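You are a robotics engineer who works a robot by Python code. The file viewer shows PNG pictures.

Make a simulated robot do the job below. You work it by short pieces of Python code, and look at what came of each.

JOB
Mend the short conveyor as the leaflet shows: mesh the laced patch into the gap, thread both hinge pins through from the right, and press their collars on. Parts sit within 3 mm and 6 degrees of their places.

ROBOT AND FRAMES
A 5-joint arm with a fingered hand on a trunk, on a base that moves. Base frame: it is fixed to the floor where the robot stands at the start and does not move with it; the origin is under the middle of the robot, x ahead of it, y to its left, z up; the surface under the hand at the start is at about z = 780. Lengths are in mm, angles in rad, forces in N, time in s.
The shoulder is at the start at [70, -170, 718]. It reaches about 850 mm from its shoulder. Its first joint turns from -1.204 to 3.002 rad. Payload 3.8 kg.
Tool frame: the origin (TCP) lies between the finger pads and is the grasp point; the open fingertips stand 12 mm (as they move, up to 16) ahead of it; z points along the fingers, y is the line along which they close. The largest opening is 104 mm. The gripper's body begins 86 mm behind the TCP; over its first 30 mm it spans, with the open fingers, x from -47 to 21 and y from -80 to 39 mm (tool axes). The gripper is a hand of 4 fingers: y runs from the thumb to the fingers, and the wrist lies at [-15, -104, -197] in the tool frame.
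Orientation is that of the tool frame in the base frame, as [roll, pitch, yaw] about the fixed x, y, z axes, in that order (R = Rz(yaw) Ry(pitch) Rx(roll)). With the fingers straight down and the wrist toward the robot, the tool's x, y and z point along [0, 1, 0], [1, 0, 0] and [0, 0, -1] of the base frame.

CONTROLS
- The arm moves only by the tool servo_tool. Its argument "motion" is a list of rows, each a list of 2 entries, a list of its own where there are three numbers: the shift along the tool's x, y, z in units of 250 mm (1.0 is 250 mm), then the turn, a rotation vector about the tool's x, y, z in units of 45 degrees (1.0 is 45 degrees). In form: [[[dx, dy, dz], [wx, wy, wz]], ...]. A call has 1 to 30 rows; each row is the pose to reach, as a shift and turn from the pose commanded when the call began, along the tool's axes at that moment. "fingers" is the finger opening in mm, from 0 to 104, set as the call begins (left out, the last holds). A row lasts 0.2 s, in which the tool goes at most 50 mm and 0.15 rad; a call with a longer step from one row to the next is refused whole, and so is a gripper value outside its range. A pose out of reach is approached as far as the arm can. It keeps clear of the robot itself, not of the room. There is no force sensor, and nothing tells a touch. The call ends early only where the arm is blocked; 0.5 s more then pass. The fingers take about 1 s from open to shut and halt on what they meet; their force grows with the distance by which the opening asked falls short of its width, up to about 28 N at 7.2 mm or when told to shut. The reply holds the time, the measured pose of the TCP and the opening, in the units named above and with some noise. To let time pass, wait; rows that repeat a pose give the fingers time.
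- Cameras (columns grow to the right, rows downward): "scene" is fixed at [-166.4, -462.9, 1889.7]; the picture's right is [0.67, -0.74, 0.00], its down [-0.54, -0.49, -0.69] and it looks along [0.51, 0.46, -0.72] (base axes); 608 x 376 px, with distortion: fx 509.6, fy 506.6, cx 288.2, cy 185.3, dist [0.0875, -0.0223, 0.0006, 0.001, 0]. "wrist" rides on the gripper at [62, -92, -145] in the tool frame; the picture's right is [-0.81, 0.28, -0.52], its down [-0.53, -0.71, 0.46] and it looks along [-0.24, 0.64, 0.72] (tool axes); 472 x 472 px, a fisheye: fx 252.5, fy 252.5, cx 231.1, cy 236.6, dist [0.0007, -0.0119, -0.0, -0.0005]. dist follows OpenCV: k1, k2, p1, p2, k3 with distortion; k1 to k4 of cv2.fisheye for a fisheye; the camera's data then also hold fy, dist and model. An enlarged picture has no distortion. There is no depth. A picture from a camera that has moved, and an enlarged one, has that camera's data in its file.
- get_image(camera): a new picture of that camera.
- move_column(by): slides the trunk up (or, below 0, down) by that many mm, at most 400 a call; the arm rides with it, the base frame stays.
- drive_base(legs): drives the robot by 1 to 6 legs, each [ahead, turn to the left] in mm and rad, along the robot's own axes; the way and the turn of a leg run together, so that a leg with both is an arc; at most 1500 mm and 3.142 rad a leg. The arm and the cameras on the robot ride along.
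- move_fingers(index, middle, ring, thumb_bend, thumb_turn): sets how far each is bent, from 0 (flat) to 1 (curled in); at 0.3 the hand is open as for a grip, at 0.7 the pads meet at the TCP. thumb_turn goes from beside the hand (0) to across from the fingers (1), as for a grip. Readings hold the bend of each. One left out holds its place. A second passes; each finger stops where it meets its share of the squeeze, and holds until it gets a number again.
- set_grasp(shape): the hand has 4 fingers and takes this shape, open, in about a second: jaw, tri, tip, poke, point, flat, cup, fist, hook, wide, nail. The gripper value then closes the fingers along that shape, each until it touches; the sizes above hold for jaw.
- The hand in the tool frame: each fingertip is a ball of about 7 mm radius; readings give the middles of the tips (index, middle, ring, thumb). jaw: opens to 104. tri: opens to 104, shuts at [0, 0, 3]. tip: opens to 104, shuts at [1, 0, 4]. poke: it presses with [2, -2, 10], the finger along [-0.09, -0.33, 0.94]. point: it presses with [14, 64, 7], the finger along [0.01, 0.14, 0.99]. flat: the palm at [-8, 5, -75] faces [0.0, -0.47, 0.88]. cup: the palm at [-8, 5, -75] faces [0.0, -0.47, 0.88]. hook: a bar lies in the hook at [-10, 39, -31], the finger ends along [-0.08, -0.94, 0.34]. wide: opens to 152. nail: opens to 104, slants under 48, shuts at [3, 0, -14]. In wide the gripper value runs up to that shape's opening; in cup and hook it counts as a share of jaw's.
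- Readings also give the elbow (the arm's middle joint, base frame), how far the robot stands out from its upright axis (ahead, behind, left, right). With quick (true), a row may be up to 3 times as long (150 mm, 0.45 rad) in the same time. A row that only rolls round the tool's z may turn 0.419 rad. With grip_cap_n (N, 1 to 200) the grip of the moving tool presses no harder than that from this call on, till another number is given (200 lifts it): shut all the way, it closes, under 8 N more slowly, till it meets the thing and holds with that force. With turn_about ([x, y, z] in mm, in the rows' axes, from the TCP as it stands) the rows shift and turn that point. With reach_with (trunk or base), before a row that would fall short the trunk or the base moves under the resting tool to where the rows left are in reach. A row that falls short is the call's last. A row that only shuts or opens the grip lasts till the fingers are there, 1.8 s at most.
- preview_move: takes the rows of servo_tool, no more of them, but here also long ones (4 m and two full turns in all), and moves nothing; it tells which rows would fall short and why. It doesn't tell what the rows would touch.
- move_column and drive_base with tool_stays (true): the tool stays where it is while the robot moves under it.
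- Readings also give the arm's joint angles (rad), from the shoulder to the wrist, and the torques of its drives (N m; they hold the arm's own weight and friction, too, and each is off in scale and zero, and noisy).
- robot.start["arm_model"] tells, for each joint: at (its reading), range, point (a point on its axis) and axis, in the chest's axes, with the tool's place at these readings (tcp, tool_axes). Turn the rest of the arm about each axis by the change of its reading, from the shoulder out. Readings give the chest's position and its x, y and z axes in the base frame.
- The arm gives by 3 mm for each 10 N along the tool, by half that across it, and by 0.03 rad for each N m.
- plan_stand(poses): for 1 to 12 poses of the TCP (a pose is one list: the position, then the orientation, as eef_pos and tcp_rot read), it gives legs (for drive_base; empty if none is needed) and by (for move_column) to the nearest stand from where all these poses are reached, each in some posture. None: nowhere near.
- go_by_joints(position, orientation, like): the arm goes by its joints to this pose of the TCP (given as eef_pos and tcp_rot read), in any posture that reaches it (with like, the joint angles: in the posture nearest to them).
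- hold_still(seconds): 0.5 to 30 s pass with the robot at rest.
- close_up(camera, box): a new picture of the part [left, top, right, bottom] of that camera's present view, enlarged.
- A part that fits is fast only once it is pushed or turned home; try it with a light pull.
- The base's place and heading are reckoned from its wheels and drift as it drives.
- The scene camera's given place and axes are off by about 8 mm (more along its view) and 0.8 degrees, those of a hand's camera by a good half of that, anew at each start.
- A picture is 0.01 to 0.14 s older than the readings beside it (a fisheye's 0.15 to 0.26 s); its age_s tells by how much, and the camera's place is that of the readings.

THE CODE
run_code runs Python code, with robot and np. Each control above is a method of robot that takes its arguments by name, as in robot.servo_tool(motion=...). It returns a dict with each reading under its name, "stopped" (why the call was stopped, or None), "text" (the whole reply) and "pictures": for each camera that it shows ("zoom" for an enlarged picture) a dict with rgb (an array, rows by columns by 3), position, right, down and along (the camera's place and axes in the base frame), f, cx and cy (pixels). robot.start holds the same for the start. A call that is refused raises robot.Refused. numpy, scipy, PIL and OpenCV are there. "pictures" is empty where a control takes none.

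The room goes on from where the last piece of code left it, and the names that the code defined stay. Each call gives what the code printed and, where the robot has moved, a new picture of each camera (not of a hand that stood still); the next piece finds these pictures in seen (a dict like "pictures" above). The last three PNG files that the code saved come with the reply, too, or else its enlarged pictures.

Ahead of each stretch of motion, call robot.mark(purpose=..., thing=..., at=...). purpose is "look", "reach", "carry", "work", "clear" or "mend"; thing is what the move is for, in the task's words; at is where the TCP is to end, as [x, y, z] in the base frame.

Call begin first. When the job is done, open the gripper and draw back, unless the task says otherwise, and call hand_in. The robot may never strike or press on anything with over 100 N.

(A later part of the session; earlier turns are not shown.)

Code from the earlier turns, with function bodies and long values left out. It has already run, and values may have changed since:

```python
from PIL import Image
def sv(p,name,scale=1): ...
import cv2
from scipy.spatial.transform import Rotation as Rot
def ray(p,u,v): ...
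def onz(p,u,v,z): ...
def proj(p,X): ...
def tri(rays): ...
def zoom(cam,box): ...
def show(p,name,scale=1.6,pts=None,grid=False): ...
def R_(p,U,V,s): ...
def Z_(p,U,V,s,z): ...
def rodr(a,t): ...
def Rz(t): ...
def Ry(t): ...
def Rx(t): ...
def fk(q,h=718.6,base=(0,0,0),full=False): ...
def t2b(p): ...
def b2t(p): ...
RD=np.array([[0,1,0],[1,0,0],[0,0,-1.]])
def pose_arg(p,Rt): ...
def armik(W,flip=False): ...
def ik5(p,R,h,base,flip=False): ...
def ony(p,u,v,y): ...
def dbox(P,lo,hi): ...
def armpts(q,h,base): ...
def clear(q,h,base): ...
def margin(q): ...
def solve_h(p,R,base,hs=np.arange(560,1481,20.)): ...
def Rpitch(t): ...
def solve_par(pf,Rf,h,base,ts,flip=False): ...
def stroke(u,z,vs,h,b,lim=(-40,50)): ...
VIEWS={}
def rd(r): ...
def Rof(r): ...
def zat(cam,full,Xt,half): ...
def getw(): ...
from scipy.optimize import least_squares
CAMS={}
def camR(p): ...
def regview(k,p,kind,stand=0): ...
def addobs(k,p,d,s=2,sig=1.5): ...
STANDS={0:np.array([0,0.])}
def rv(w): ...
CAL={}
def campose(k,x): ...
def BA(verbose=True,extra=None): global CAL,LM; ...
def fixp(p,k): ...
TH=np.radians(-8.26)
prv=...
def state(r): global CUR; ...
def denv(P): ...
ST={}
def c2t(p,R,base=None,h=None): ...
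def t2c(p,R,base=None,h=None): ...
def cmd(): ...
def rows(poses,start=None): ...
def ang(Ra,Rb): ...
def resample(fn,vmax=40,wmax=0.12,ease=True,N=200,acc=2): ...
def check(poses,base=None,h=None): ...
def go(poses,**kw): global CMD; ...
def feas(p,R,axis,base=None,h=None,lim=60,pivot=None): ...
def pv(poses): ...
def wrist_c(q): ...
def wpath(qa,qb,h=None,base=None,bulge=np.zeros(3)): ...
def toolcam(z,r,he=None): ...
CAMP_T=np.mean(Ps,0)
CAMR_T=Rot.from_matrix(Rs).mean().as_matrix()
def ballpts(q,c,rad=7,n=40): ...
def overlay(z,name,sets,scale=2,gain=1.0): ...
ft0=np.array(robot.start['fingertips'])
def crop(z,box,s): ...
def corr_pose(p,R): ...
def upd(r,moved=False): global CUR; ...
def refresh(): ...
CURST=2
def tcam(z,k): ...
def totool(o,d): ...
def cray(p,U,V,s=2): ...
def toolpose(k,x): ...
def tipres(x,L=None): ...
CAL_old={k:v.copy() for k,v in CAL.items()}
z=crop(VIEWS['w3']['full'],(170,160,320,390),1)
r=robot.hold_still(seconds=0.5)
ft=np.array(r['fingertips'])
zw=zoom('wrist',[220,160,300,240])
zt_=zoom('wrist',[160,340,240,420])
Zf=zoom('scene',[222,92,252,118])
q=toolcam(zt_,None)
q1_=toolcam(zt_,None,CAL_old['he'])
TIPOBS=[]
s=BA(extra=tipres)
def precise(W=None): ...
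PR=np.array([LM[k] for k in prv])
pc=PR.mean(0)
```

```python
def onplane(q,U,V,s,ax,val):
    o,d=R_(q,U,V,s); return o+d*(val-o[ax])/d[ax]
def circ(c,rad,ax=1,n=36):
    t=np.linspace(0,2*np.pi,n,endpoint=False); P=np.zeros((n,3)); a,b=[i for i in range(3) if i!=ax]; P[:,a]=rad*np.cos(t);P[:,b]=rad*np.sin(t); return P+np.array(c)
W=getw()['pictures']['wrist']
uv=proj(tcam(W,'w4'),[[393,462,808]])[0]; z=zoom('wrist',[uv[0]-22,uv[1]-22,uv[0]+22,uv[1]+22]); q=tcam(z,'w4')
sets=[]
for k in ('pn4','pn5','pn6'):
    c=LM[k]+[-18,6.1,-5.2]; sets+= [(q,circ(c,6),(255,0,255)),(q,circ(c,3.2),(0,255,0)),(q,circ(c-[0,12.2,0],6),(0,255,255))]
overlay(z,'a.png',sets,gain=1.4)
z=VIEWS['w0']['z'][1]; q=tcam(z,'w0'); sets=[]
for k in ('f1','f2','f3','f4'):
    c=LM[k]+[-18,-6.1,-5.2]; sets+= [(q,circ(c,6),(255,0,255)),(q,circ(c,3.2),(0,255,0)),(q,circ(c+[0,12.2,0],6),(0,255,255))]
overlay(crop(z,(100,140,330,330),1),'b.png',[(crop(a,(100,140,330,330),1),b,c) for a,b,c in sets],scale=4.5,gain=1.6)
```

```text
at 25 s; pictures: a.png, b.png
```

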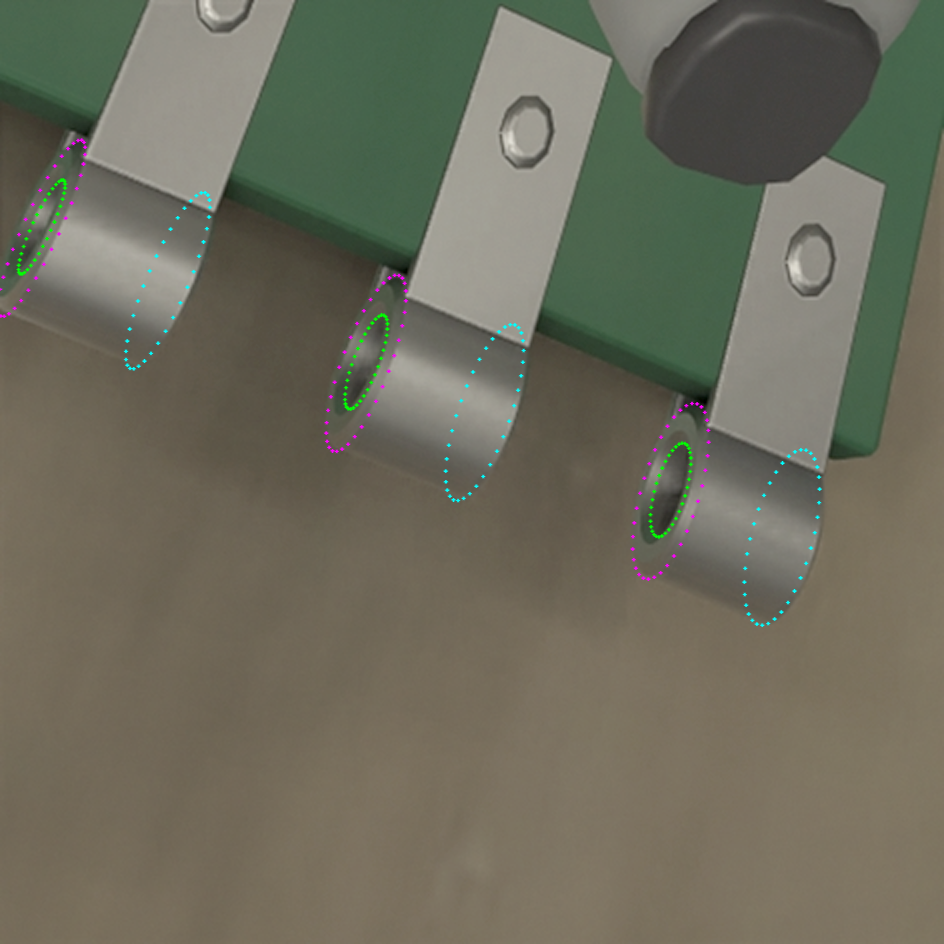

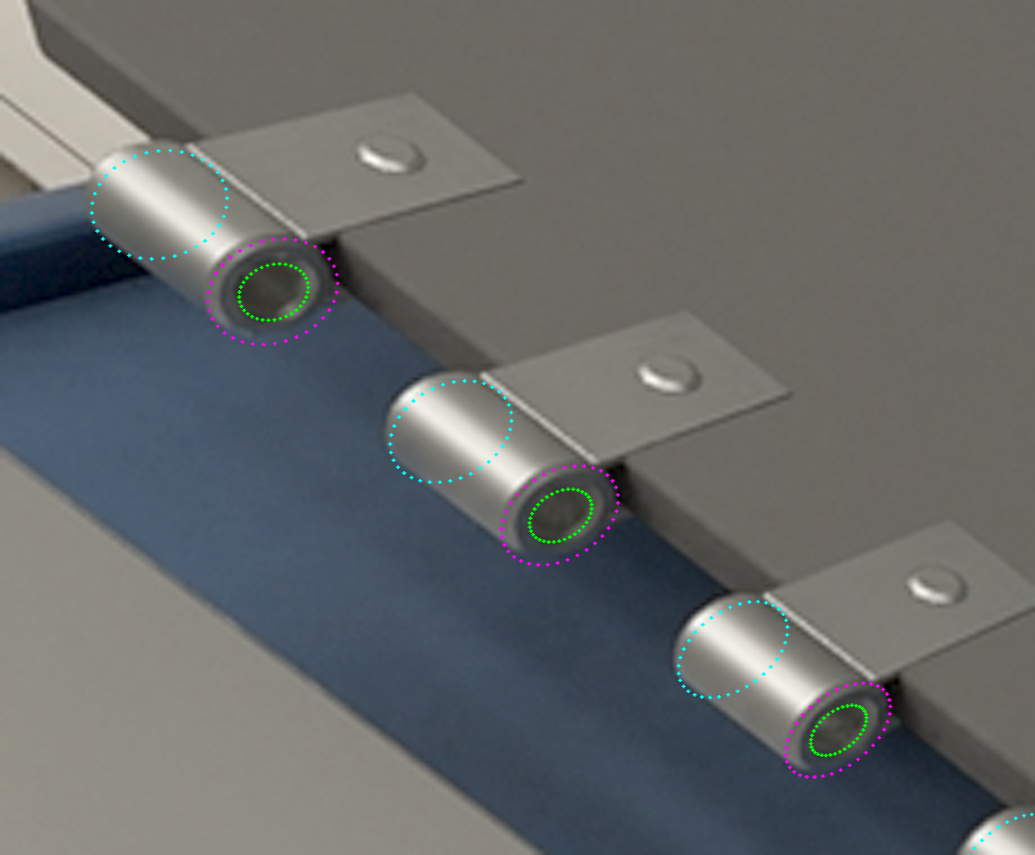

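```python
RG=Rz(np.radians(4.1))@RD
PP=np.array([453.3,526.95+13.5,802.3])
sol=solve_h(PP,RG,ST['base']); print(sol)
hP=sol[-1][0]; dz=ST['h']-hP; print(dz)
def line(p0,R0,p1,R1,axis=(0,1,0),via=None,base=None,h=None):
    w=Rot.from_matrix(R0.T@R1).as_rotvec()
    def fn(s):
        p=p0+(p1-p0)*s if via is None else (1-s)**2*p0+2*s*(1-s)*np.array(via)+s*s*p1
        f=feas(p,R0@rv(w*s),axis,base,h); return f[0],f[1]
    return fn
p0,R0=cmd(); pe,Re=precise(); off=pe-p0; print('offset',off)
tgt=PP+[0,0,dz]-off
path=resample(line(p0,R0,tgt,RG,via=tgt+[0,0,70]),30,0.1,N=40); check(path); print(np.array([p for p,R in path]))
print(np.degrees(Rot.from_matrix(path[-1][1]@RG.T).as_rotvec()))
robot.mark(purpose='reach',thing='laced patch',at=[float(x) for x in t2b(PP)])
r=go(path); pe,Re=precise(); print(pe-[0,0,dz]-PP,np.degrees(Rot.from_matrix(Re@RG.T).as_rotvec()))
```

```text
[(845.1759919224855, array([ 0.97,  1.03,  1.6 , -2.42,  0.94])), (1345.7834038052565, array([ 0.18,  0.66,  1.05, -1.32,  1.63]))]
16.61659619474358
offset [-1.03 -0.26  1.14]
rows 8 max res 0.0000 min margin 0.24 min clear 108
[[469.86 530.85 962.06]
 [466.74 532.83 945.84]
 [462.42 535.57 919.93]
 [458.93 537.79 893.84]
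 [456.36 539.42 867.6 ]
 [454.79 540.42 841.25]
 [454.37 540.68 824.62]
 [454.33 540.71 817.77]]
[-0.    0.05  0.  ]
t 26.8 at [451.85 539.1  818.6 ] err [-2.44 -1.64  0.83] rot err [ 0.17 -0.01 -0.32] gap 152.2
[-0.54 -1.4  -1.03] [ 0.12  0.16 -0.34]
at 27 s; pictures: scene, wrist
```

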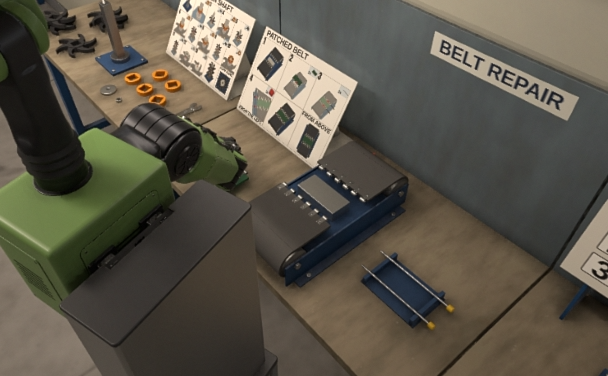

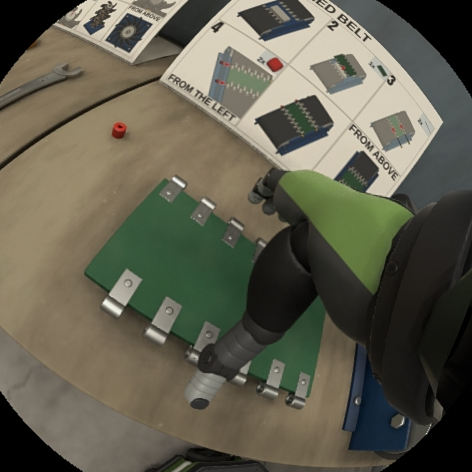

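```python
from scipy import ndimage as ndi
def curcam(z):
    """wrist picture z as a calibrated camera in the table frame at the present stand"""
    q=dict(z); R=camR(z); he=CAL['he']; p,R=corr_pose(np.array(z['position'])+R@he[:3],R@rv(he[3:]))
    q['position']=b2t(p); q['right'],q['down'],q['along']=(Rz(-TH)@R).T; return q
def anycam(cam,z): return curcam(z) if cam=='wrist' else tcam(z,'s')
def zpt(cam,full,X,half):
    u,v=proj(anycam(cam,full),X)[0]; a=1.0 if cam=='wrist' else 0.62
    W_,H_=(472,472) if cam=='wrist' else (608,376)
    l,t=max(0,min(u-half,W_-2*half)),max(0,min(v-half*a,H_-2*half*a))
    return zoom(cam,[l,t,l+2*half,t+2*half*a])
def ortho(q,c,ex,ey,hx,hy,res=0.1):
    a=np.arange(-hx,hx+res/2,res);b=np.arange(-hy,hy+res/2,res); A,B=np.meshgrid(a,b)
    P=np.array(c)+A.reshape(-1,1)*np.array(ex)+B.reshape(-1,1)*np.array(ey); uv=proj(q,P).astype(np.float32)
    return cv2.remap(q['rgb'],uv[:,0].reshape(A.shape),uv[:,1].reshape(A.shape),cv2.INTER_CUBIC)
def find_rivet(q,X,R=np.eye(3),srch=3.5,rad=2.05):
    res=0.1; H=srch+3.5; im=ortho(q,X,R[:,0],R[:,1],H,H,res); g=ndi.gaussian_filter(im.astype(float).mean(2),1.2)
    gy,gx=np.gradient(g); m=np.hypot(gx,gy)+1e-6; w=np.minimum(m,np.percentile(m,97))
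    c2=(gx*gx-gy*gy)/m/m*w; s2=2*gx*gy/m/m*w
    k=np.arange(-32,33); KX,KY=np.meshgrid(k,k); rr=np.hypot(KX,KY)*res; th=np.arctan2(KY,KX); ring=np.exp(-((rr-rad)/0.45)**2)
    sc=cv2.filter2D(c2,-1,ring*np.cos(2*th))+cv2.filter2D(s2,-1,ring*np.sin(2*th))
    n=im.shape[0]; e=int(3.5/res); sub=sc[e:n-e,e:n-e]; j,i=np.unravel_index(sub.argmax(),sub.shape); i+=e;j+=e
    Xr=np.array(X)+R[:,0]*(i*res-H)+R[:,1]*(j*res-H)
    vis=im.copy(); cv2.circle(vis,(int(i),int(j)),2,(255,0,255),-1); cv2.circle(vis,(int(i),int(j)),30,(255,0,255),1)
    return Xr,float(sub.max()/ring.sum()),vis
def rivets(cam,pts,R=np.eye(3),half=20,name='a.png',srch=3.5):
    full=robot.get_image(camera=cam)['pictures'][cam]; out={};tiles=[]
    for k,X in pts.items():
        z=zpt(cam,full,X,half); q=anycam(cam,z); Xr,sc,vis=find_rivet(q,X,R,srch); uv=proj(q,Xr)[0]
        out[k]=dict(X=Xr,sc=sc,z=z,q=q,uv=uv,ray=ray(q,*uv)); vis=cv2.resize(vis,(160,160)); cv2.putText(vis,'%s %.1f'%(k,sc),(2,14),0,0.5,(255,255,0),1); tiles.append(vis)
    while len(tiles)%6: tiles.append(np.zeros_like(tiles[0]))
    Image.fromarray(np.vstack([np.hstack(tiles[i:i+6]) for i in range(0,len(tiles),6)])).save(name)
    return out,full
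def addriv(view,out,keys,sig=0.6):
    for k in keys: addobs(view,out[k]['z'],{k:tuple(out[k]['uv'])},s=1,sig=max(sig,out[k]['z']['f']*4e-4))
o5,W=rivets('wrist',{k:LM[k] for k in ('pf1','pf2','pf3','pn1','pn2','pn3','pn5','pn6')})
for k,v in o5.items(): print(k,v['X']-LM[k],round(v['sc'],2))
zc=zpt('wrist',W,LM['col1'],16); show(zc,'b.png',1.5); print(proj(curcam(zc),LM['col1'])*1.5)
```

```text
pf1 [-0.4 -1.9  0. ] 3.0
pf2 [-0.4 -1.9  0. ] 2.37
pf3 [-0.5 -1.6  0. ] 2.1
pn1 [ 0.2 -1.9  0. ] 8.39
pn2 [ 0.  -1.8  0. ] 5.65
pn3 [ 0.5 -2.   0. ] 4.79
pn5 [ 0.3 -1.9  0. ] 4.86
pn6 [-0.4 -0.9  0. ] 4.23
[[384.36 377.79]]
at 27 s; pictures: a.png, b.png
```

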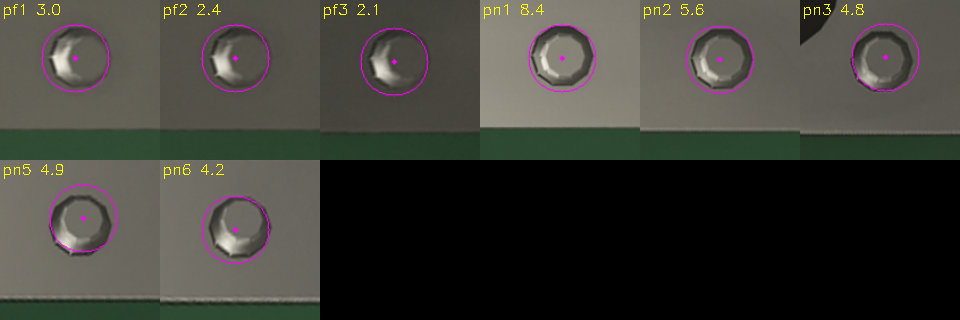

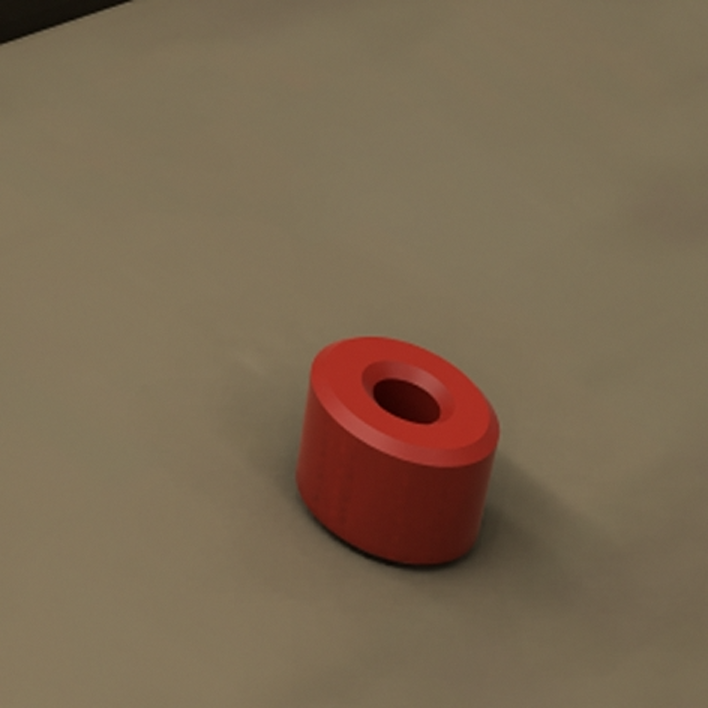

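```python
find_rivet.__defaults__=(np.eye(3),3.5,2.55)
print(W['position'],W['along'].tolist())
r=robot.hold_still(seconds=0.5); upd(r)
o5,W=rivets('wrist',{k:LM[k] for k in ('pf1','pf2','pf3','pn1','pn2','pn3','pn5','pn6')})
print(W['position'],W['along'].tolist())
for k,v in o5.items(): print(k,v['X']-LM[k],round(v['sc'],2))
zc=zpt('wrist',W,LM['col1'],16); show(zc,'b.png',1.5); print(proj(curcam(zc),LM['col1'])*1.5)
```

```text
[427.1 545.3 963. ] [0.6279, -0.2779, -0.7269]
[427.2 545.1 963.1] [0.6283, -0.2777, -0.7267]
pf1 [ 0.2 -1.9  0. ] 3.04
pf2 [ 0.3 -2.   0. ] 3.02
pf3 [ 0.2 -1.9  0. ] 2.28
pn1 [ 0.2 -2.1  0. ] 8.06
pn2 [ 0.1 -1.9  0. ] 5.39
pn3 [ 0.1 -1.7  0. ] 5.6
pn5 [ 0.  -1.6  0. ] 6.8
pn6 [ 0.  -1.6  0. ] 6.27
[[380.69 380.22]]
at 27 s; pictures: scene, wrist, a.png, b.png
```

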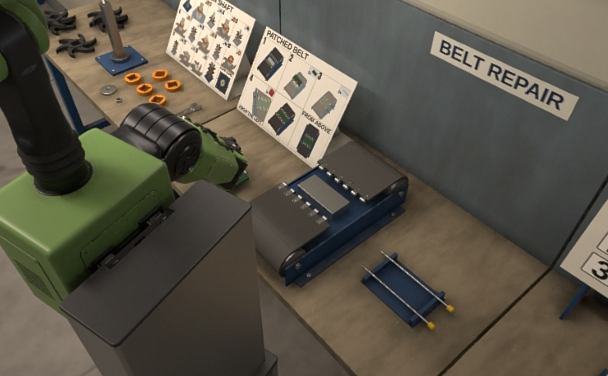

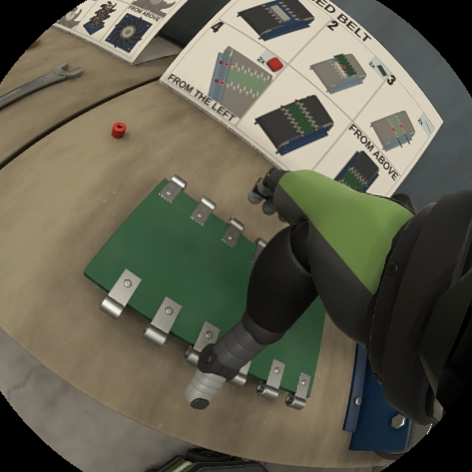

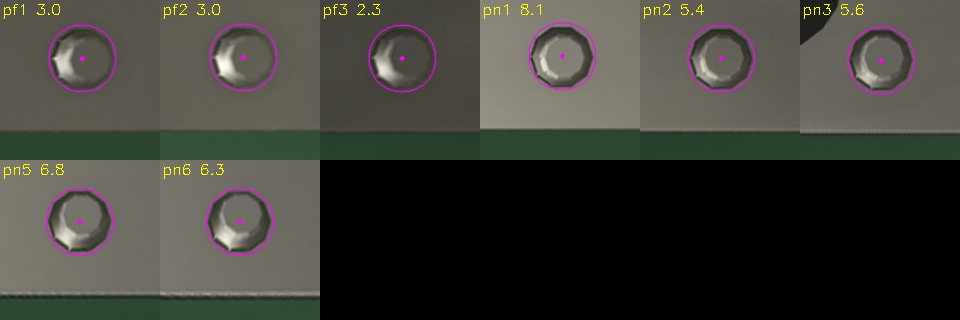

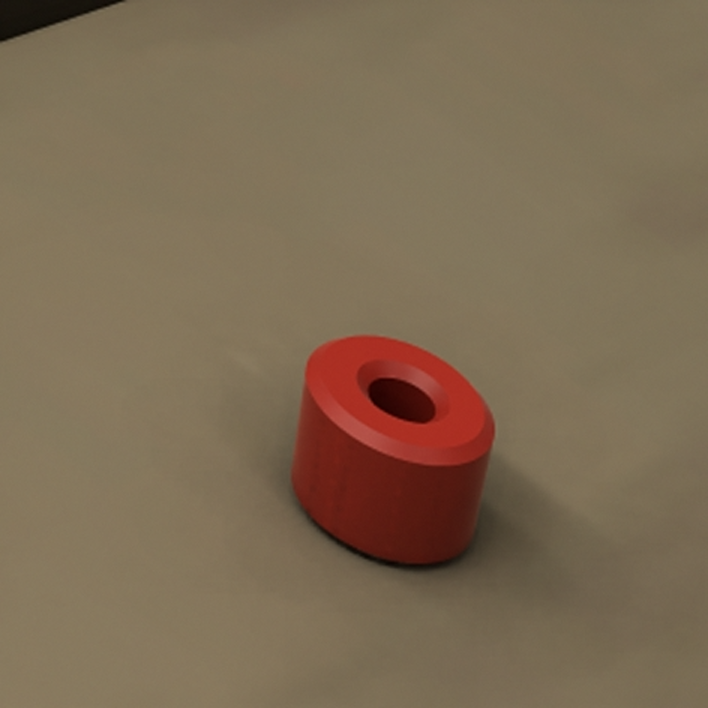

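```python
regview('w5',W,'wrist',2); addriv('w5',o5,o5.keys()); addobs('w5',zc,dict(col1=(402,392)),s=1.5,sig=3)
s=BA(extra=tipres); CORR=CAL['b2'].copy(); refresh()
pe,Re=precise(); zax=np.mean([LM[k][2] for k in prv])-4.9; print(pe,zax,np.mean([LM[k] for k in prv],0))
by=float(zax+1-6.7-pe[2]); print(by)
r=robot.move_column(by=by); upd(r)
r=robot.move_fingers(index=0.45,ring=0.45,thumb_bend=0.45); upd(r); print(r['text'])
```

```text
rms 0.44230015939660616 worst [('s', 'col2', np.float64(2.8)), ('s', 'sRN', np.float64(1.3)), ('w1', 'nR', np.float64(1.0)), ('w0', 'sRN', np.float64(1.0)), ('w2', 'fL', np.float64(0.9))]
scene [ 8.42 -3.94  0.7 ] [ 0.4  -0.08  0.97]
he [ 4.2   0.8  -4.94] [0.05 0.05 0.26]
v_w0 [ 0.17 -0.06  0.13] [ 0.01 -0.02 -0.02]
v_w1 [-0.27  0.09  0.33] [-0.   -0.    0.02]
v_w2 [-0.05  0.16 -0.44] [ 0.03  0.02 -0.02]
b1 [-0.71 -0.11] [-0.3]
v_w3 [ 0.05 -0.16 -0.06] [-0.01 -0.    0.02]
v_w4 [-0.06 -0.77 -0.11] [-0.01  0.   -0.03]
b2 [0.34 2.37] [-1.24]
v_w5 [0.06 0.79 0.1 ] [0.   0.02 0.02]
[452.92 539.73 818.01] 808.0360855492795 [453.28 526.7  812.94]
-15.673745216479574
time_s: 29.4
eef_pos: [516.8, 478.8, 804.9]
tcp_rot: [3.14, -0.002, 1.514]
finger_gap: 118.0
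shape: fingers
bend: [0.26, 0.16, 0.27, 0.1, 1.0]
fingertips: [[8.1, 68.3, -2.9], [-10.9, 83.3, -13.0], [-29.1, 65.5, -6.2], [-20.9, -62.1, -4.8]]
joint angles: [0.18, 0.66, 0.0, 1.059, 0.0, -1.328, 1.635]
joint torques: [6.88, 13.01, 0.4, 4.94, 0.01, -0.13, -0.05]
elbow: [349.3, 204.5, 1089.1]
trunk travel left (down, up): [-799.0, 141.0]
robot x, y, heading: [1.3, 0.5, 1.733]
stands out: [494.0, 272.0, 309.0, 679.0]
chest position: [0.2, 0.3, 1346.6]
chest axes: [[-0.156, 0.9878, 0.0001], [-0.9878, -0.156, 0.0004], [0.0005, 0.0, 1.0]]
at 29 s; pictures: scene, wrist
```

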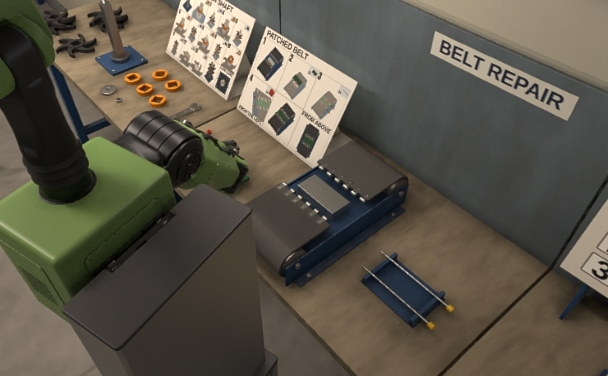

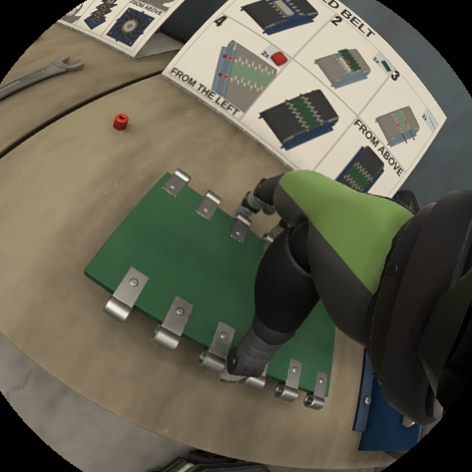

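```python
r=robot.hold_still(seconds=0.5); upd(r); print(r['fingertips'],r['finger_gap'],r['bend'])
PM={}
for i in range(6):
    PM['pf%d'%(i+1)]=np.array([42,88-32*i,4.9]); PM['pn%d'%(i+1)]=np.array([-42,72-32*i,4.9])
def pnp(out,model,p0,R0,keys=None,prior=None):
    keys=list(out) if keys is None else keys
    def f(x):
        R=rv(x[3:]*.01)@R0;p=p0+x[:3];o=[]
        for k in keys:
            a,d=out[k]['ray']; v=p+R@model[k]-a; o.append(v-d*(v@d))
        if prior is not None: o.append(x*prior)
        return np.concatenate(o)
    s=least_squares(f,np.zeros(6),loss='soft_l1',f_scale=0.2)
    print('pnp res',np.linalg.norm(s.fun[:3*len(keys)].reshape(-1,3),axis=1))
    return p0+s.x[:3],rv(s.x[3:]*.01)@R0
def rdeg(R): return np.degrees(Rot.from_matrix(R).as_rotvec())
pc=np.array([453.28,526.7,808.04])
o6,W=rivets('wrist',{k:pc+PM[k]+[-4,0,0] for k in ('pf1','pf2','pf3','pn1','pn2','pn3','pn5','pn6')},srch=7)
pp,Rp=pnp(o6,PM,pc,np.eye(3)); print(pp-pc,rdeg(Rp))
show(zoom('wrist',[180,320,280,420]),'b.png',2); show(zoom('wrist',[215,170,305,260]),'c.png',2)
```

```text
[[7.6, 67.5, -4.5], [-10.9, 83.3, -13.0], [-29.1, 65.5, -6.2], [-21.0, -63.1, -5.0]] 118.0 [0.27, 0.16, 0.27, 0.01, 1.0]
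pnp res [0.05 0.07 0.12 0.07 0.09 0.03 0.22 0.41]
[-0.32 -1.28  1.03] [0.21 2.98 1.46]
at 30 s; pictures: scene, wrist, a.png, b.png, c.png
```

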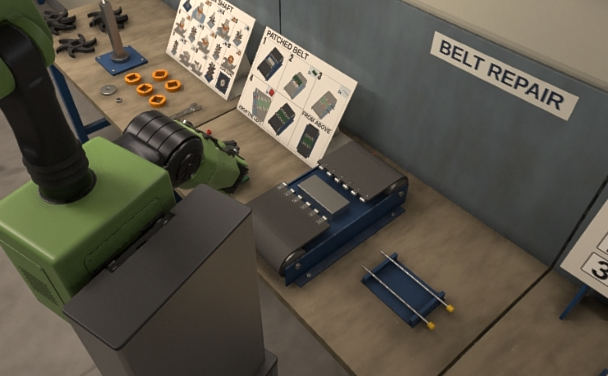

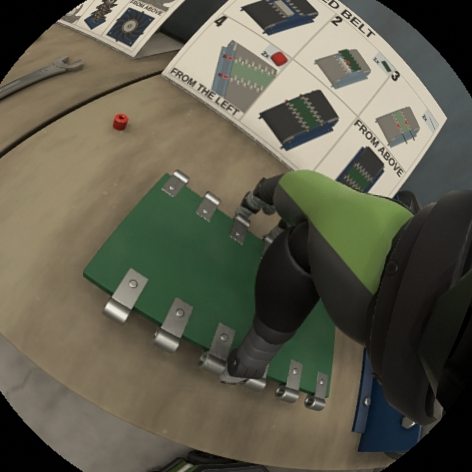

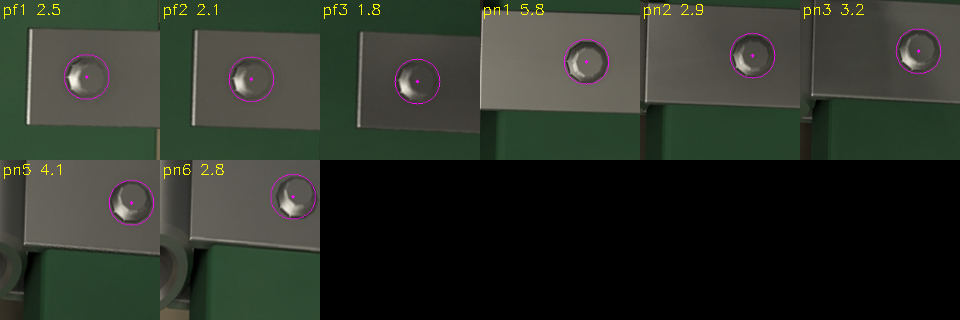

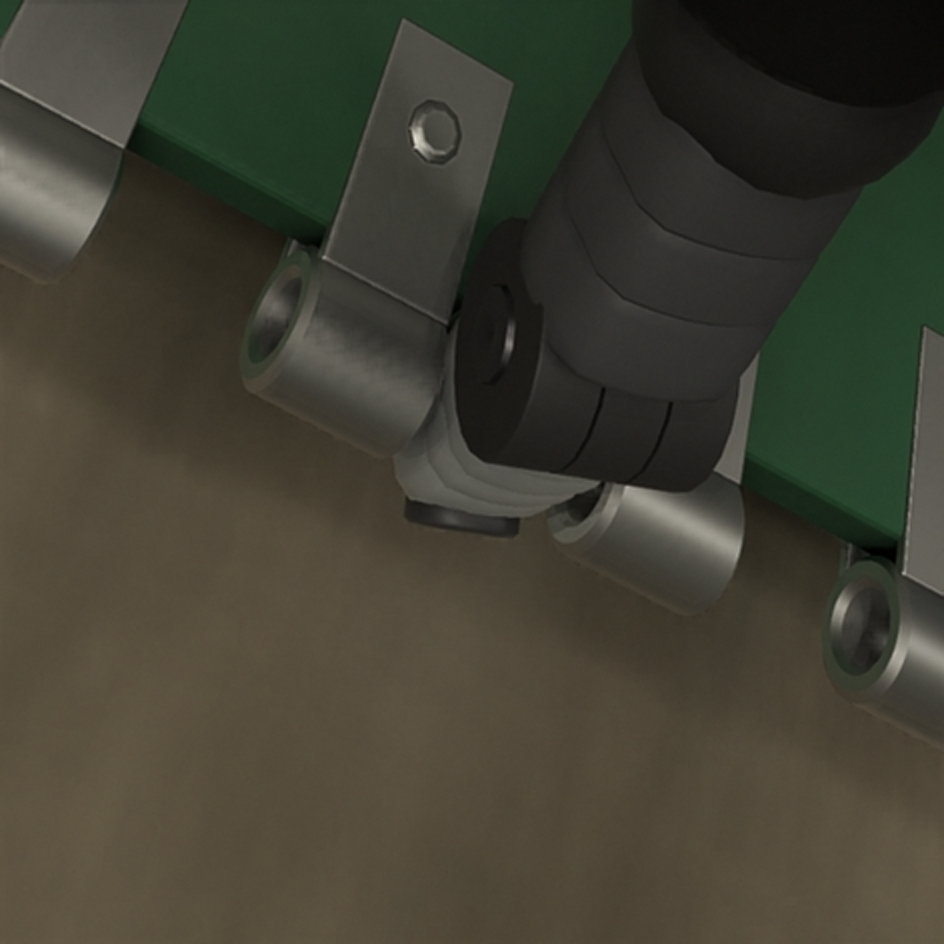

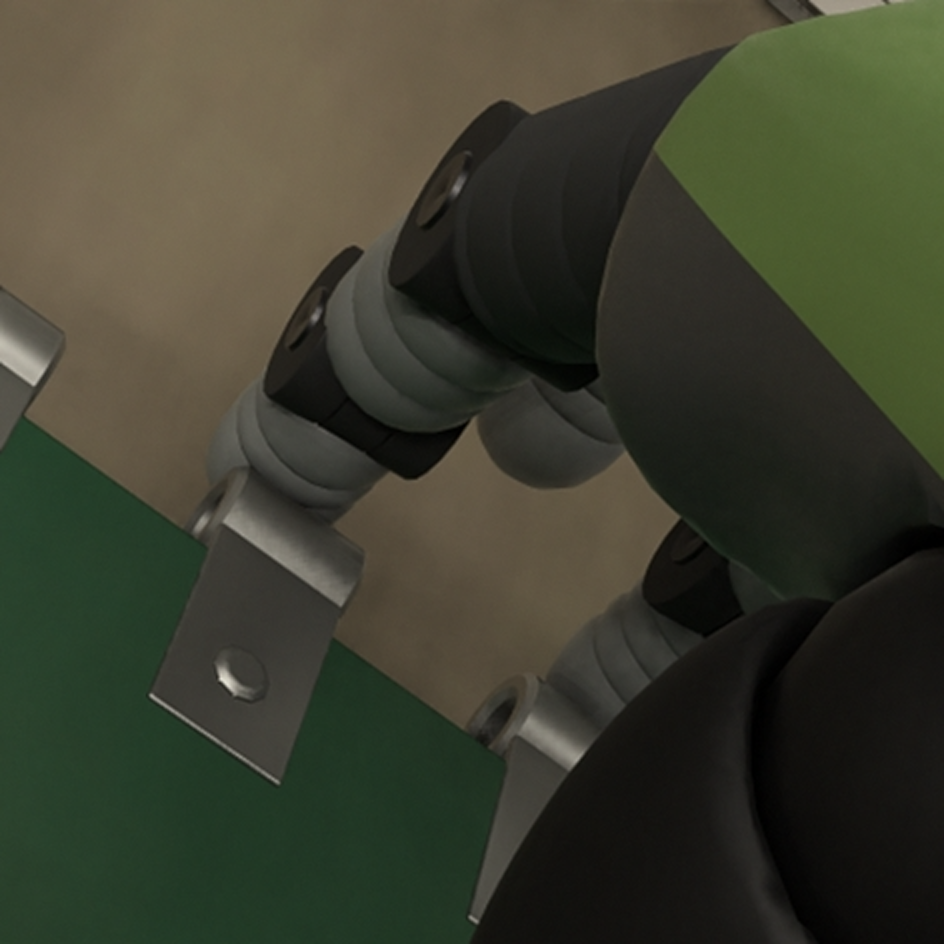

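```python
pe,Re=precise(); GP=(Re.T@(pp-pe),Re.T@Rp); print(GP[0],rdeg(GP[1]@RD))
robot.mark(purpose='carry',thing='laced patch',at=[float(x) for x in t2b([582,198,895])])
r=robot.move_column(by=25); upd(r); print(r['fingertips'],r['finger_gap'])
def patch_in_hand(keys=('pf1','pf2','pf3','pn1','pn2','pn3','pn5'),srch=5,name='a.png'):
    global GP
    pe,Re=precise(); p0=pe+Re@GP[0]; R0=Re@GP[1]
    o,W=rivets('wrist',{k:p0+R0@PM[k] for k in keys},R0,srch=srch,name=name)
    pp,Rp=pnp(o,PM,p0,R0); print('moved in hand',pp-p0,rdeg(Rp@R0.T)); GP=(Re.T@(pp-pe),Re.T@Rp); return pp,Rp
pp,Rp=patch_in_hand(); print(pp,rdeg(Rp))
```

```text
[-15.68  -3.45  -5.02] [3.11 0.05 2.25]
[[8.7, 65.6, -2.7], [-10.9, 83.3, -13.0], [-29.1, 63.9, -4.6], [-22.6, -63.1, -5.8]] 117.5
pnp res [0.   0.03 0.01 0.05 0.05 0.02 0.04]
moved in hand [-0.56 -0.68 -0.85] [0.5  0.98 0.68]
[450.18 523.2  831.24] [0.63 4.06 2.08]
at 31 s; pictures: scene, wrist, a.png
```

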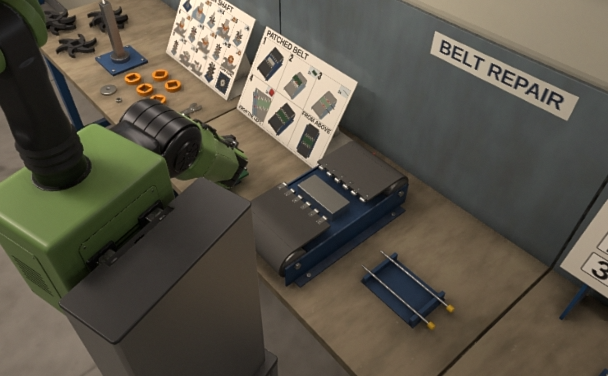

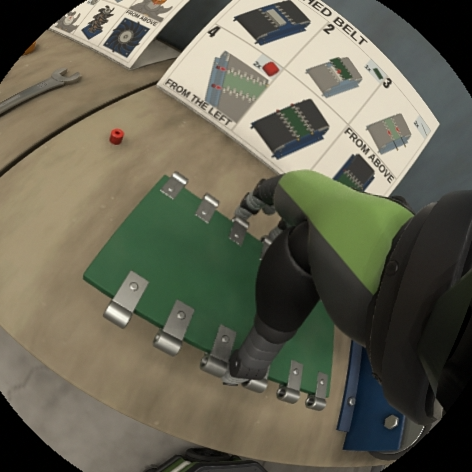

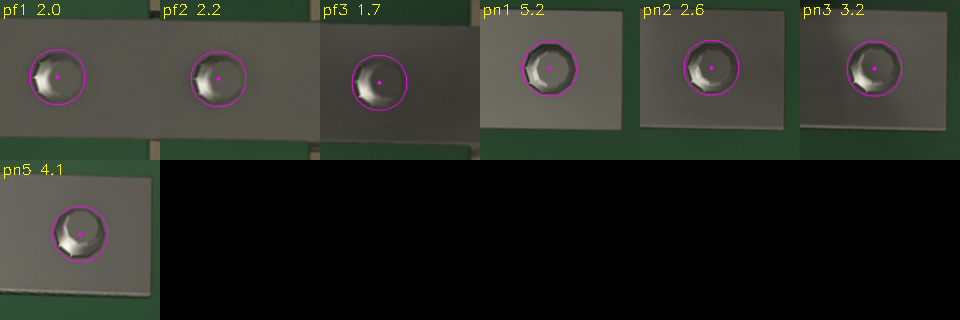

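```python
def tips_in_patch(r): return (np.array(r['fingertips'])-GP[0])@GP[1]
print(tips_in_patch(r))
r=robot.hold_still(seconds=1.0); upd(r); print(r['fingertips'],r['finger_gap'],r['bend'])
pp,Rp=patch_in_hand(); print(pp,rdeg(Rp)); print(tips_in_patch(r))
```

```text
[[ 68.89  26.93   3.19]
 [ 86.33   7.92  14.93]
 [ 68.07 -10.89   5.38]
 [-58.82  -7.87  -2.49]]
[[8.7, 65.6, -2.7], [-10.9, 83.3, -13.0], [-29.1, 63.9, -4.6], [-22.6, -63.1, -5.8]] 117.5 [0.28, 0.16, 0.28, 0.0, 1.0]
pnp res [0.05 0.03 0.07 0.02 0.07 0.02 0.02]
moved in hand [ 0.01  0.01 -0.05] [ 0.07 -0.03  0.03]
[451.3  524.1  830.99] [0.69 3.98 2.29]
[[ 68.89  26.88   3.17]
 [ 86.32   7.87  14.93]
 [ 68.05 -10.93   5.4 ]
 [-58.84  -7.86  -2.4 ]]
at 32 s; pictures: scene, wrist, a.png
```

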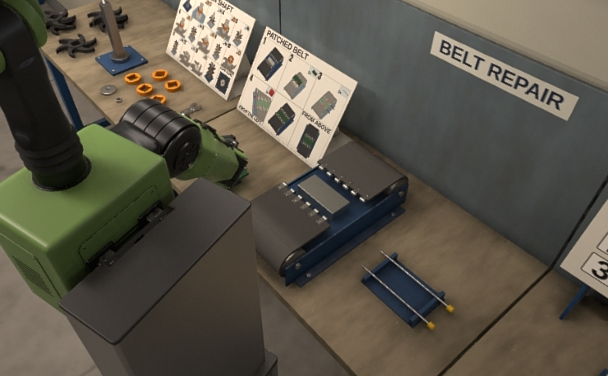

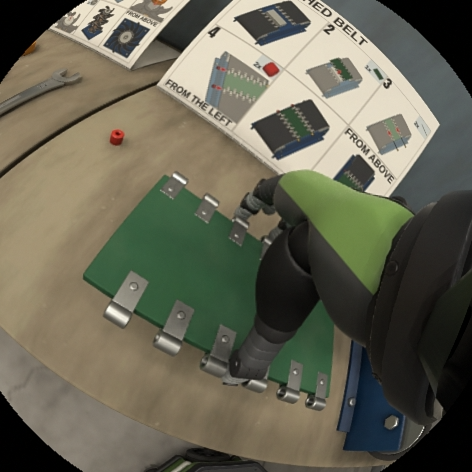

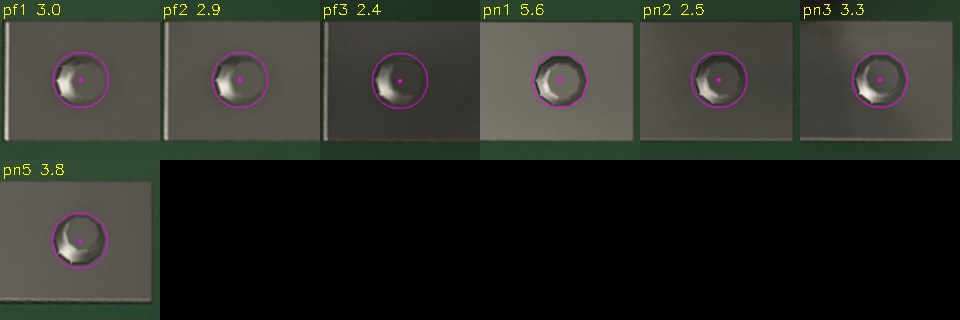

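```python
BM={}
for i in range(6):
    BM['n%d'%(i+1)]=np.array([-78,88-32*i,4.9]); BM['f%d'%(i+1)]=np.array([78,72-32*i,4.9])
def rigid(A,B):
    A=np.array(A);B=np.array(B);a=A.mean(0);b=B.mean(0);R=Rot.align_vectors(B-b,A-a)[0].as_matrix(); return b-R@a,R
ks=[k for k in BM if k!='f6']
GC,GR=rigid([BM[k] for k in ks],[LM[k] for k in ks]); print(GC,rdeg(GR)); print(np.array([LM[k]-GC-GR@BM[k] for k in ks]).T)
def hand_for(p,R,G): Rh=R@G[1].T; return p-Rh@G[0],Rh
ph,Rh=hand_for(GC+[0,0,14],GR,GP); print(ph,rdeg(Rh@RD.T))
for be in (58,61,64,67,70):
    b=(ST['base'][0],ST['base'][1],np.radians(be)); print(be,[(round(h),q,round(clear(q,h,b))) for h,q in solve_h(ph,Rh,b) if margin(q)>0])
```

```text
[582.15 185.55 887.63] [ 0.16  0.07 -0.17]
[[-0.12  0.26 -0.13  0.11 -0.21  0.1  -0.1   0.23 -0.13  0.1  -0.11]
 [ 0.1   0.06 -0.02  0.06  0.02  0.01 -0.03  0.02 -0.06 -0.14 -0.04]
 [-0.09 -0.05  0.2  -0.05  0.08  0.02 -0.05 -0.16  0.01  0.24 -0.14]]
[586.08 201.93 897.64] [-0.48 -3.97  1.35]
58 [(1203, array([ 0.25,  0.59,  2.05, -1.9 ,  0.96]), 59)]
61 [(1271, array([ 0.08,  0.63,  1.97, -1.7 ,  1.1 ]), 73)]
64 [(1316, array([-0.04,  0.67,  1.9 , -1.57,  1.22]), 73)]
67 [(1351, array([-0.12,  0.7 ,  1.83, -1.46,  1.32]), 73)]
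70 [(1380, array([-0.19,  0.72,  1.76, -1.38,  1.41]), 73)]
at 32 s; pictures: none, as the robot has not moved
```

```python
bG=(ST['base'][0],ST['base'][1],np.radians(70)); hG,qG=solve_h(ph,Rh,bG)[-1]
robot.mark(purpose='carry',thing='laced patch',at=[float(x) for x in t2b(ph)])
r=robot.move_column(by=float(1460-ST['h'])); upd(r)
p0,R0=cmd(); qa=ik5(p0,R0,ST['h'],ST['base'])[0]
path=resample(wpath(qa,qG),25,0.07); check(path)
print(np.array([[*p,*np.degrees(np.arcsin((R@GP[1])[2,:2]))] for p,R in path]))
```

```text
rows 11 max res 0.0001 min margin 0.63 min clear 156
[[453.11 541.8  916.7   -3.87   0.72]
 [448.86 541.49 920.93  -3.38   0.96]
 [441.11 540.22 927.83  -2.65   1.19]
 [432.19 538.04 934.88  -1.98   1.27]
 [422.17 534.99 942.03  -1.39   1.21]
 [411.08 531.13 949.24  -0.89   1.05]
 [398.93 526.47 956.49  -0.5    0.83]
 [385.7  521.03 963.77  -0.22   0.57]
 [371.31 514.8  971.06  -0.07   0.33]
 [361.61 510.46 975.68  -0.04   0.2 ]
 [357.47 508.58 977.59  -0.05   0.16]]
at 33 s; pictures: scene, wrist
```

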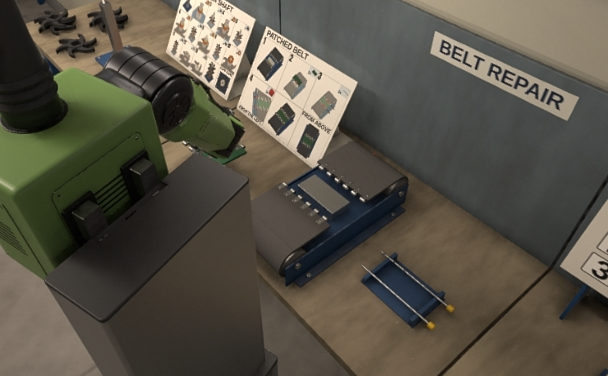

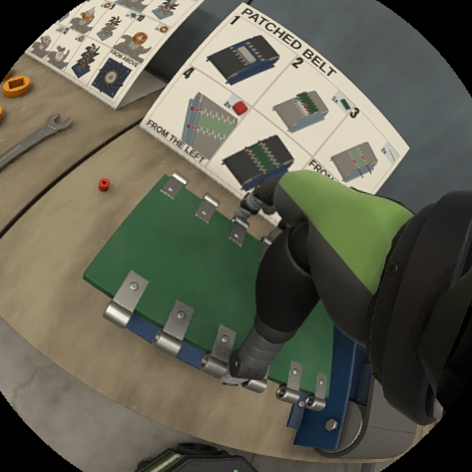

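```python
r=go(path); print(r['fingertips'])
def newstand(r,dcorr=0.):
    global CURST,CORR
    old=CORR.copy(); CURST=max(STANDS)+1; STANDS[CURST]=np.array(r['chest position'][:2]); 
    o0=STANDS[CURST-1]; d=STANDS[CURST]-o0; sh=(Rz(old[2])[:2,:2]@d-d)
    CORR=old+[sh[0],sh[1],dcorr]; CAL['b%d'%CURST]=CORR.copy(); upd(r,True)
turn=np.radians(70)-ST['base'][2]
r=robot.drive_base(legs=[[0,float(turn/0.979)]]); newstand(r,-0.0125*turn); print(r['text']); print(np.degrees(ST['base'][2]))
pp,Rp=patch_in_hand(); print(pp,rdeg(Rp)); print(tips_in_patch(r))
```

```text
t 36.7 at [354.18 508.85 976.1 ] err [-3.28  0.29 -1.49] rot err [0.06 0.33 0.01] gap 82.4
[[8.0, 53.4, -0.1], [-10.9, 83.3, -13.0], [-28.8, 50.3, -2.0], [-22.2, -40.0, 0.1]]
time_s: 39.2
eef_pos: [606.8, 117.4, 975.7]
tcp_rot: [3.076, 0.002, 1.454]
finger_gap: 82.1
shape: fingers
bend: [0.36, 0.16, 0.38, 0.35, 1.0]
fingertips: [[8.0, 53.4, -0.1], [-10.9, 83.3, -13.0], [-28.8, 50.3, -2.0], [-21.5, -39.2, -0.2]]
joint angles: [-0.192, 0.717, 0.0, 1.765, 0.0, -1.382, 1.41]
joint torques: [4.56, 14.81, -0.33, 5.47, -0.01, 0.15, 0.07]
elbow: [372.1, -141.4, 1201.7]
trunk travel left (down, up): [-911.0, 29.0]
robot x, y, heading: [-2.3, 1.9, 1.084]
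stands out: [429.0, 272.0, 309.0, 576.0]
chest position: [-0.0, 0.6, 1458.8]
chest axes: [[0.4696, 0.8829, 0.0002], [-0.8829, 0.4696, 0.0004], [0.0003, -0.0004, 1.0]]
69.45863018838061
pnp res [1.17 1.51 5.23 0.86 7.77 2.4  1.45]
moved in hand [-2.59  1.93  0.47] [2.03 0.96 2.51]
[580.45 183.01 981.16] [2.38 1.28 1.79]
[[ 60.54  21.27  -0.47]
 [ 88.87   2.61  15.88]
 [ 56.63 -15.35   2.89]
 [-32.23  -6.91  -7.07]]
at 39 s; pictures: scene, wrist, a.png
```

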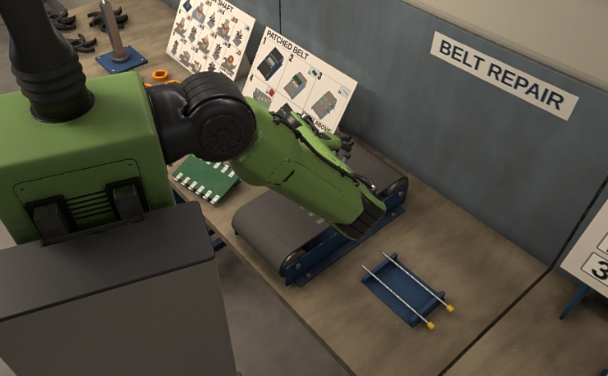

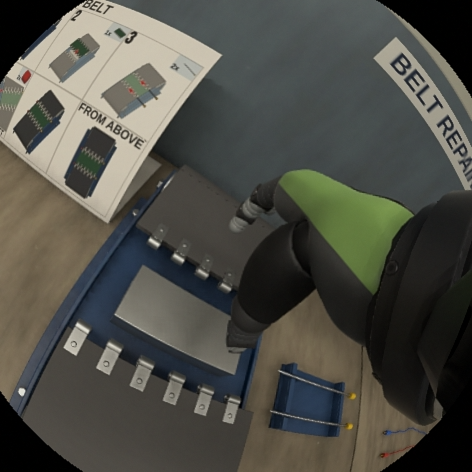

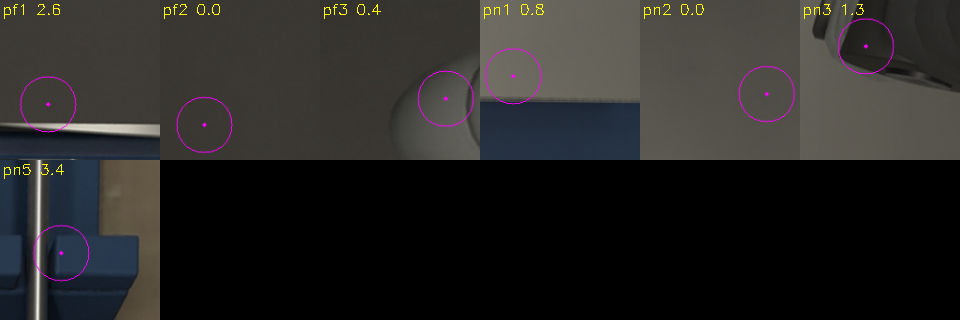

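```python
Zq=zoom('scene',[155,125,265,215]); show(Zq,'a.png',2)
ob,W=rivets('wrist',{k:GC+GR@BM[k] for k in ('n1','n2','n3','n4','n5','n6','f1','f2','f3','f4')},srch=7,name='b.png')
for k,v in ob.items(): print(k,v['X']-GC-GR@BM[k],round(v['sc'],2))
```

```text
n1 [ 1.2 -0.2  0. ] 11.45
n2 [ 1.2 -0.3 -0. ] 9.64
n3 [ 1.2 -0.2  0. ] 6.98
n4 [ 1.2 -0.2  0. ] 7.08
n5 [ 1.2 -0.3 -0. ] 7.88
n6 [ 1.2 -0.3  0. ] 8.71
f1 [ 1.1 -0.2  0. ] 2.38
f2 [ 1.2 -0.2 -0. ] 2.24
f3 [ 1.3 -0.2 -0. ] 2.04
f4 [ 1.4 -0.2  0. ] 1.87
at 39 s; pictures: a.png, b.png
```

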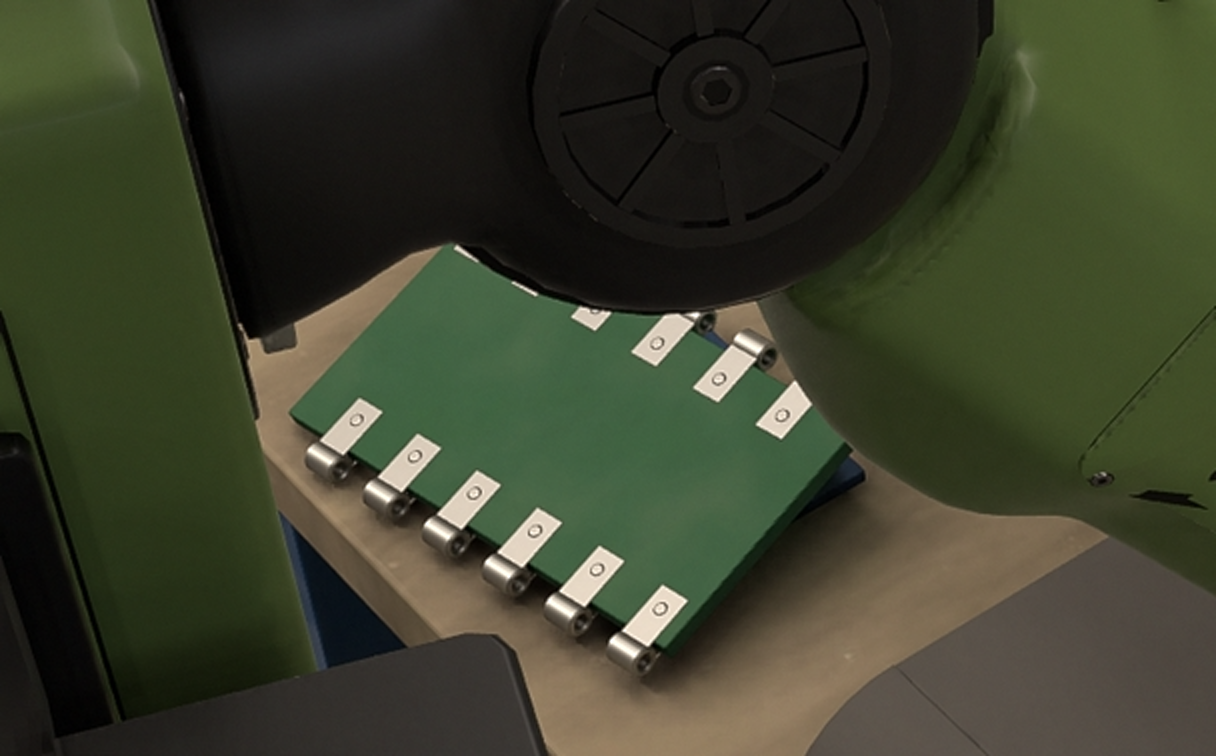

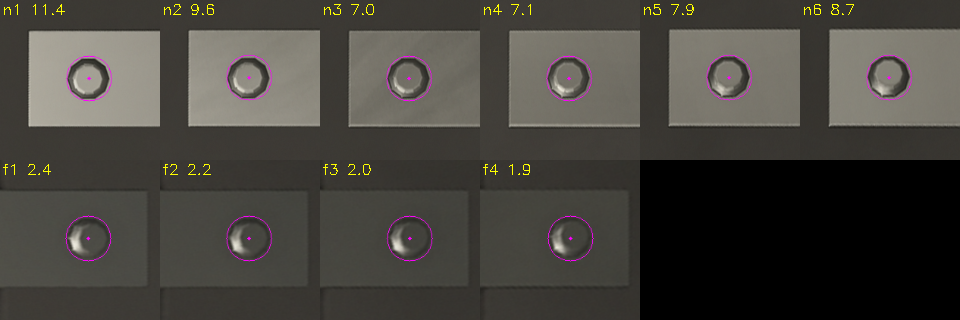

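```python
regview('w6',W,'wrist',CURST); addriv('w6',ob,ob.keys()); s=BA(False,extra=tipres); CORR=CAL['b%d'%CURST].copy(); refresh(); print(CAL['he'],CORR,np.degrees(ST['base'][2]))
GC,GR=rigid([BM[k] for k in ks],[LM[k] for k in ks]); print(GC,rdeg(GR))
q=tcam(Zq,'s')
cl=dict(pn1=(357,420),pn2=(415,456),pn3=(475,493),pn4=(535,531),pn5=(597,569),pn6=(660,608),pf4=(657,343),pf5=(719,379),pf6=(782,416))
o={k:dict(ray=R_(q,*uv,2)) for k,uv in cl.items()}
pq,Rq=pnp(o,PM,np.array([420,520,800.]),Rz(.25)@Ry(-.25)); print(pq,Rot.from_matrix(Rq).as_euler('xyz',degrees=True))
for s_ in (72,-88): print(pq+Rq@[-60,s_,0])
# constrain: near loops lie on the table
ZT=LM['speck'][2]; print(ZT)
def f(x):
    R=Rz(x[2])@Ry(x[3]); p=np.array([x[0],x[1],ZT+6])+R@[60,0,0]; out=[]
    for k in o:
        a,d=o[k]['ray']; v=p+R@PM[k]-a; out.append(v-d*(v@d))
    return np.concatenate(out)
s=least_squares(f,[360,500,.25,-.25]); x=s.x; Rq=Rz(x[2])@Ry(x[3]); pq=np.array([x[0],x[1],ZT+6])+Rq@[60,0,0]; print(pq,np.degrees(x[2:]),np.abs(s.fun).max())
print('far axis',pq+Rq@[60,-8,0],'near edge',pq+Rq@[-52.5,-8,0])
print('riser corner',[onplane(q,864,474,2,2,zz) for zz in (804,800)])
```

```text
[ 4.21  0.79 -4.95  0.    0.    0.  ] [-1.    2.81 -0.01] 69.45545758849592
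[582.14 185.55 887.55] [ 0.09  0.07 -0.18]
pnp res [0.03 0.07 0.16 0.14 0.03 0.13 0.16 0.05 0.19]
[415.3  523.62 805.54] [ -2.87 -15.72  10.67]
[346.18 583.77 785.82]
[373.64 426.33 793.52]
778.5058417724168
[417.27 528.53 801.5 ] [ 10.96 -16.45] 1.7838357002358407
far axis [475.28 531.62 818.48] near edge [369.36 511.1  786.63]
riser corner [array([481.89, 435.24, 804.  ]), array([483.99, 438.62, 800.  ])]
at 39 s; pictures: none, as the robot has not moved
```

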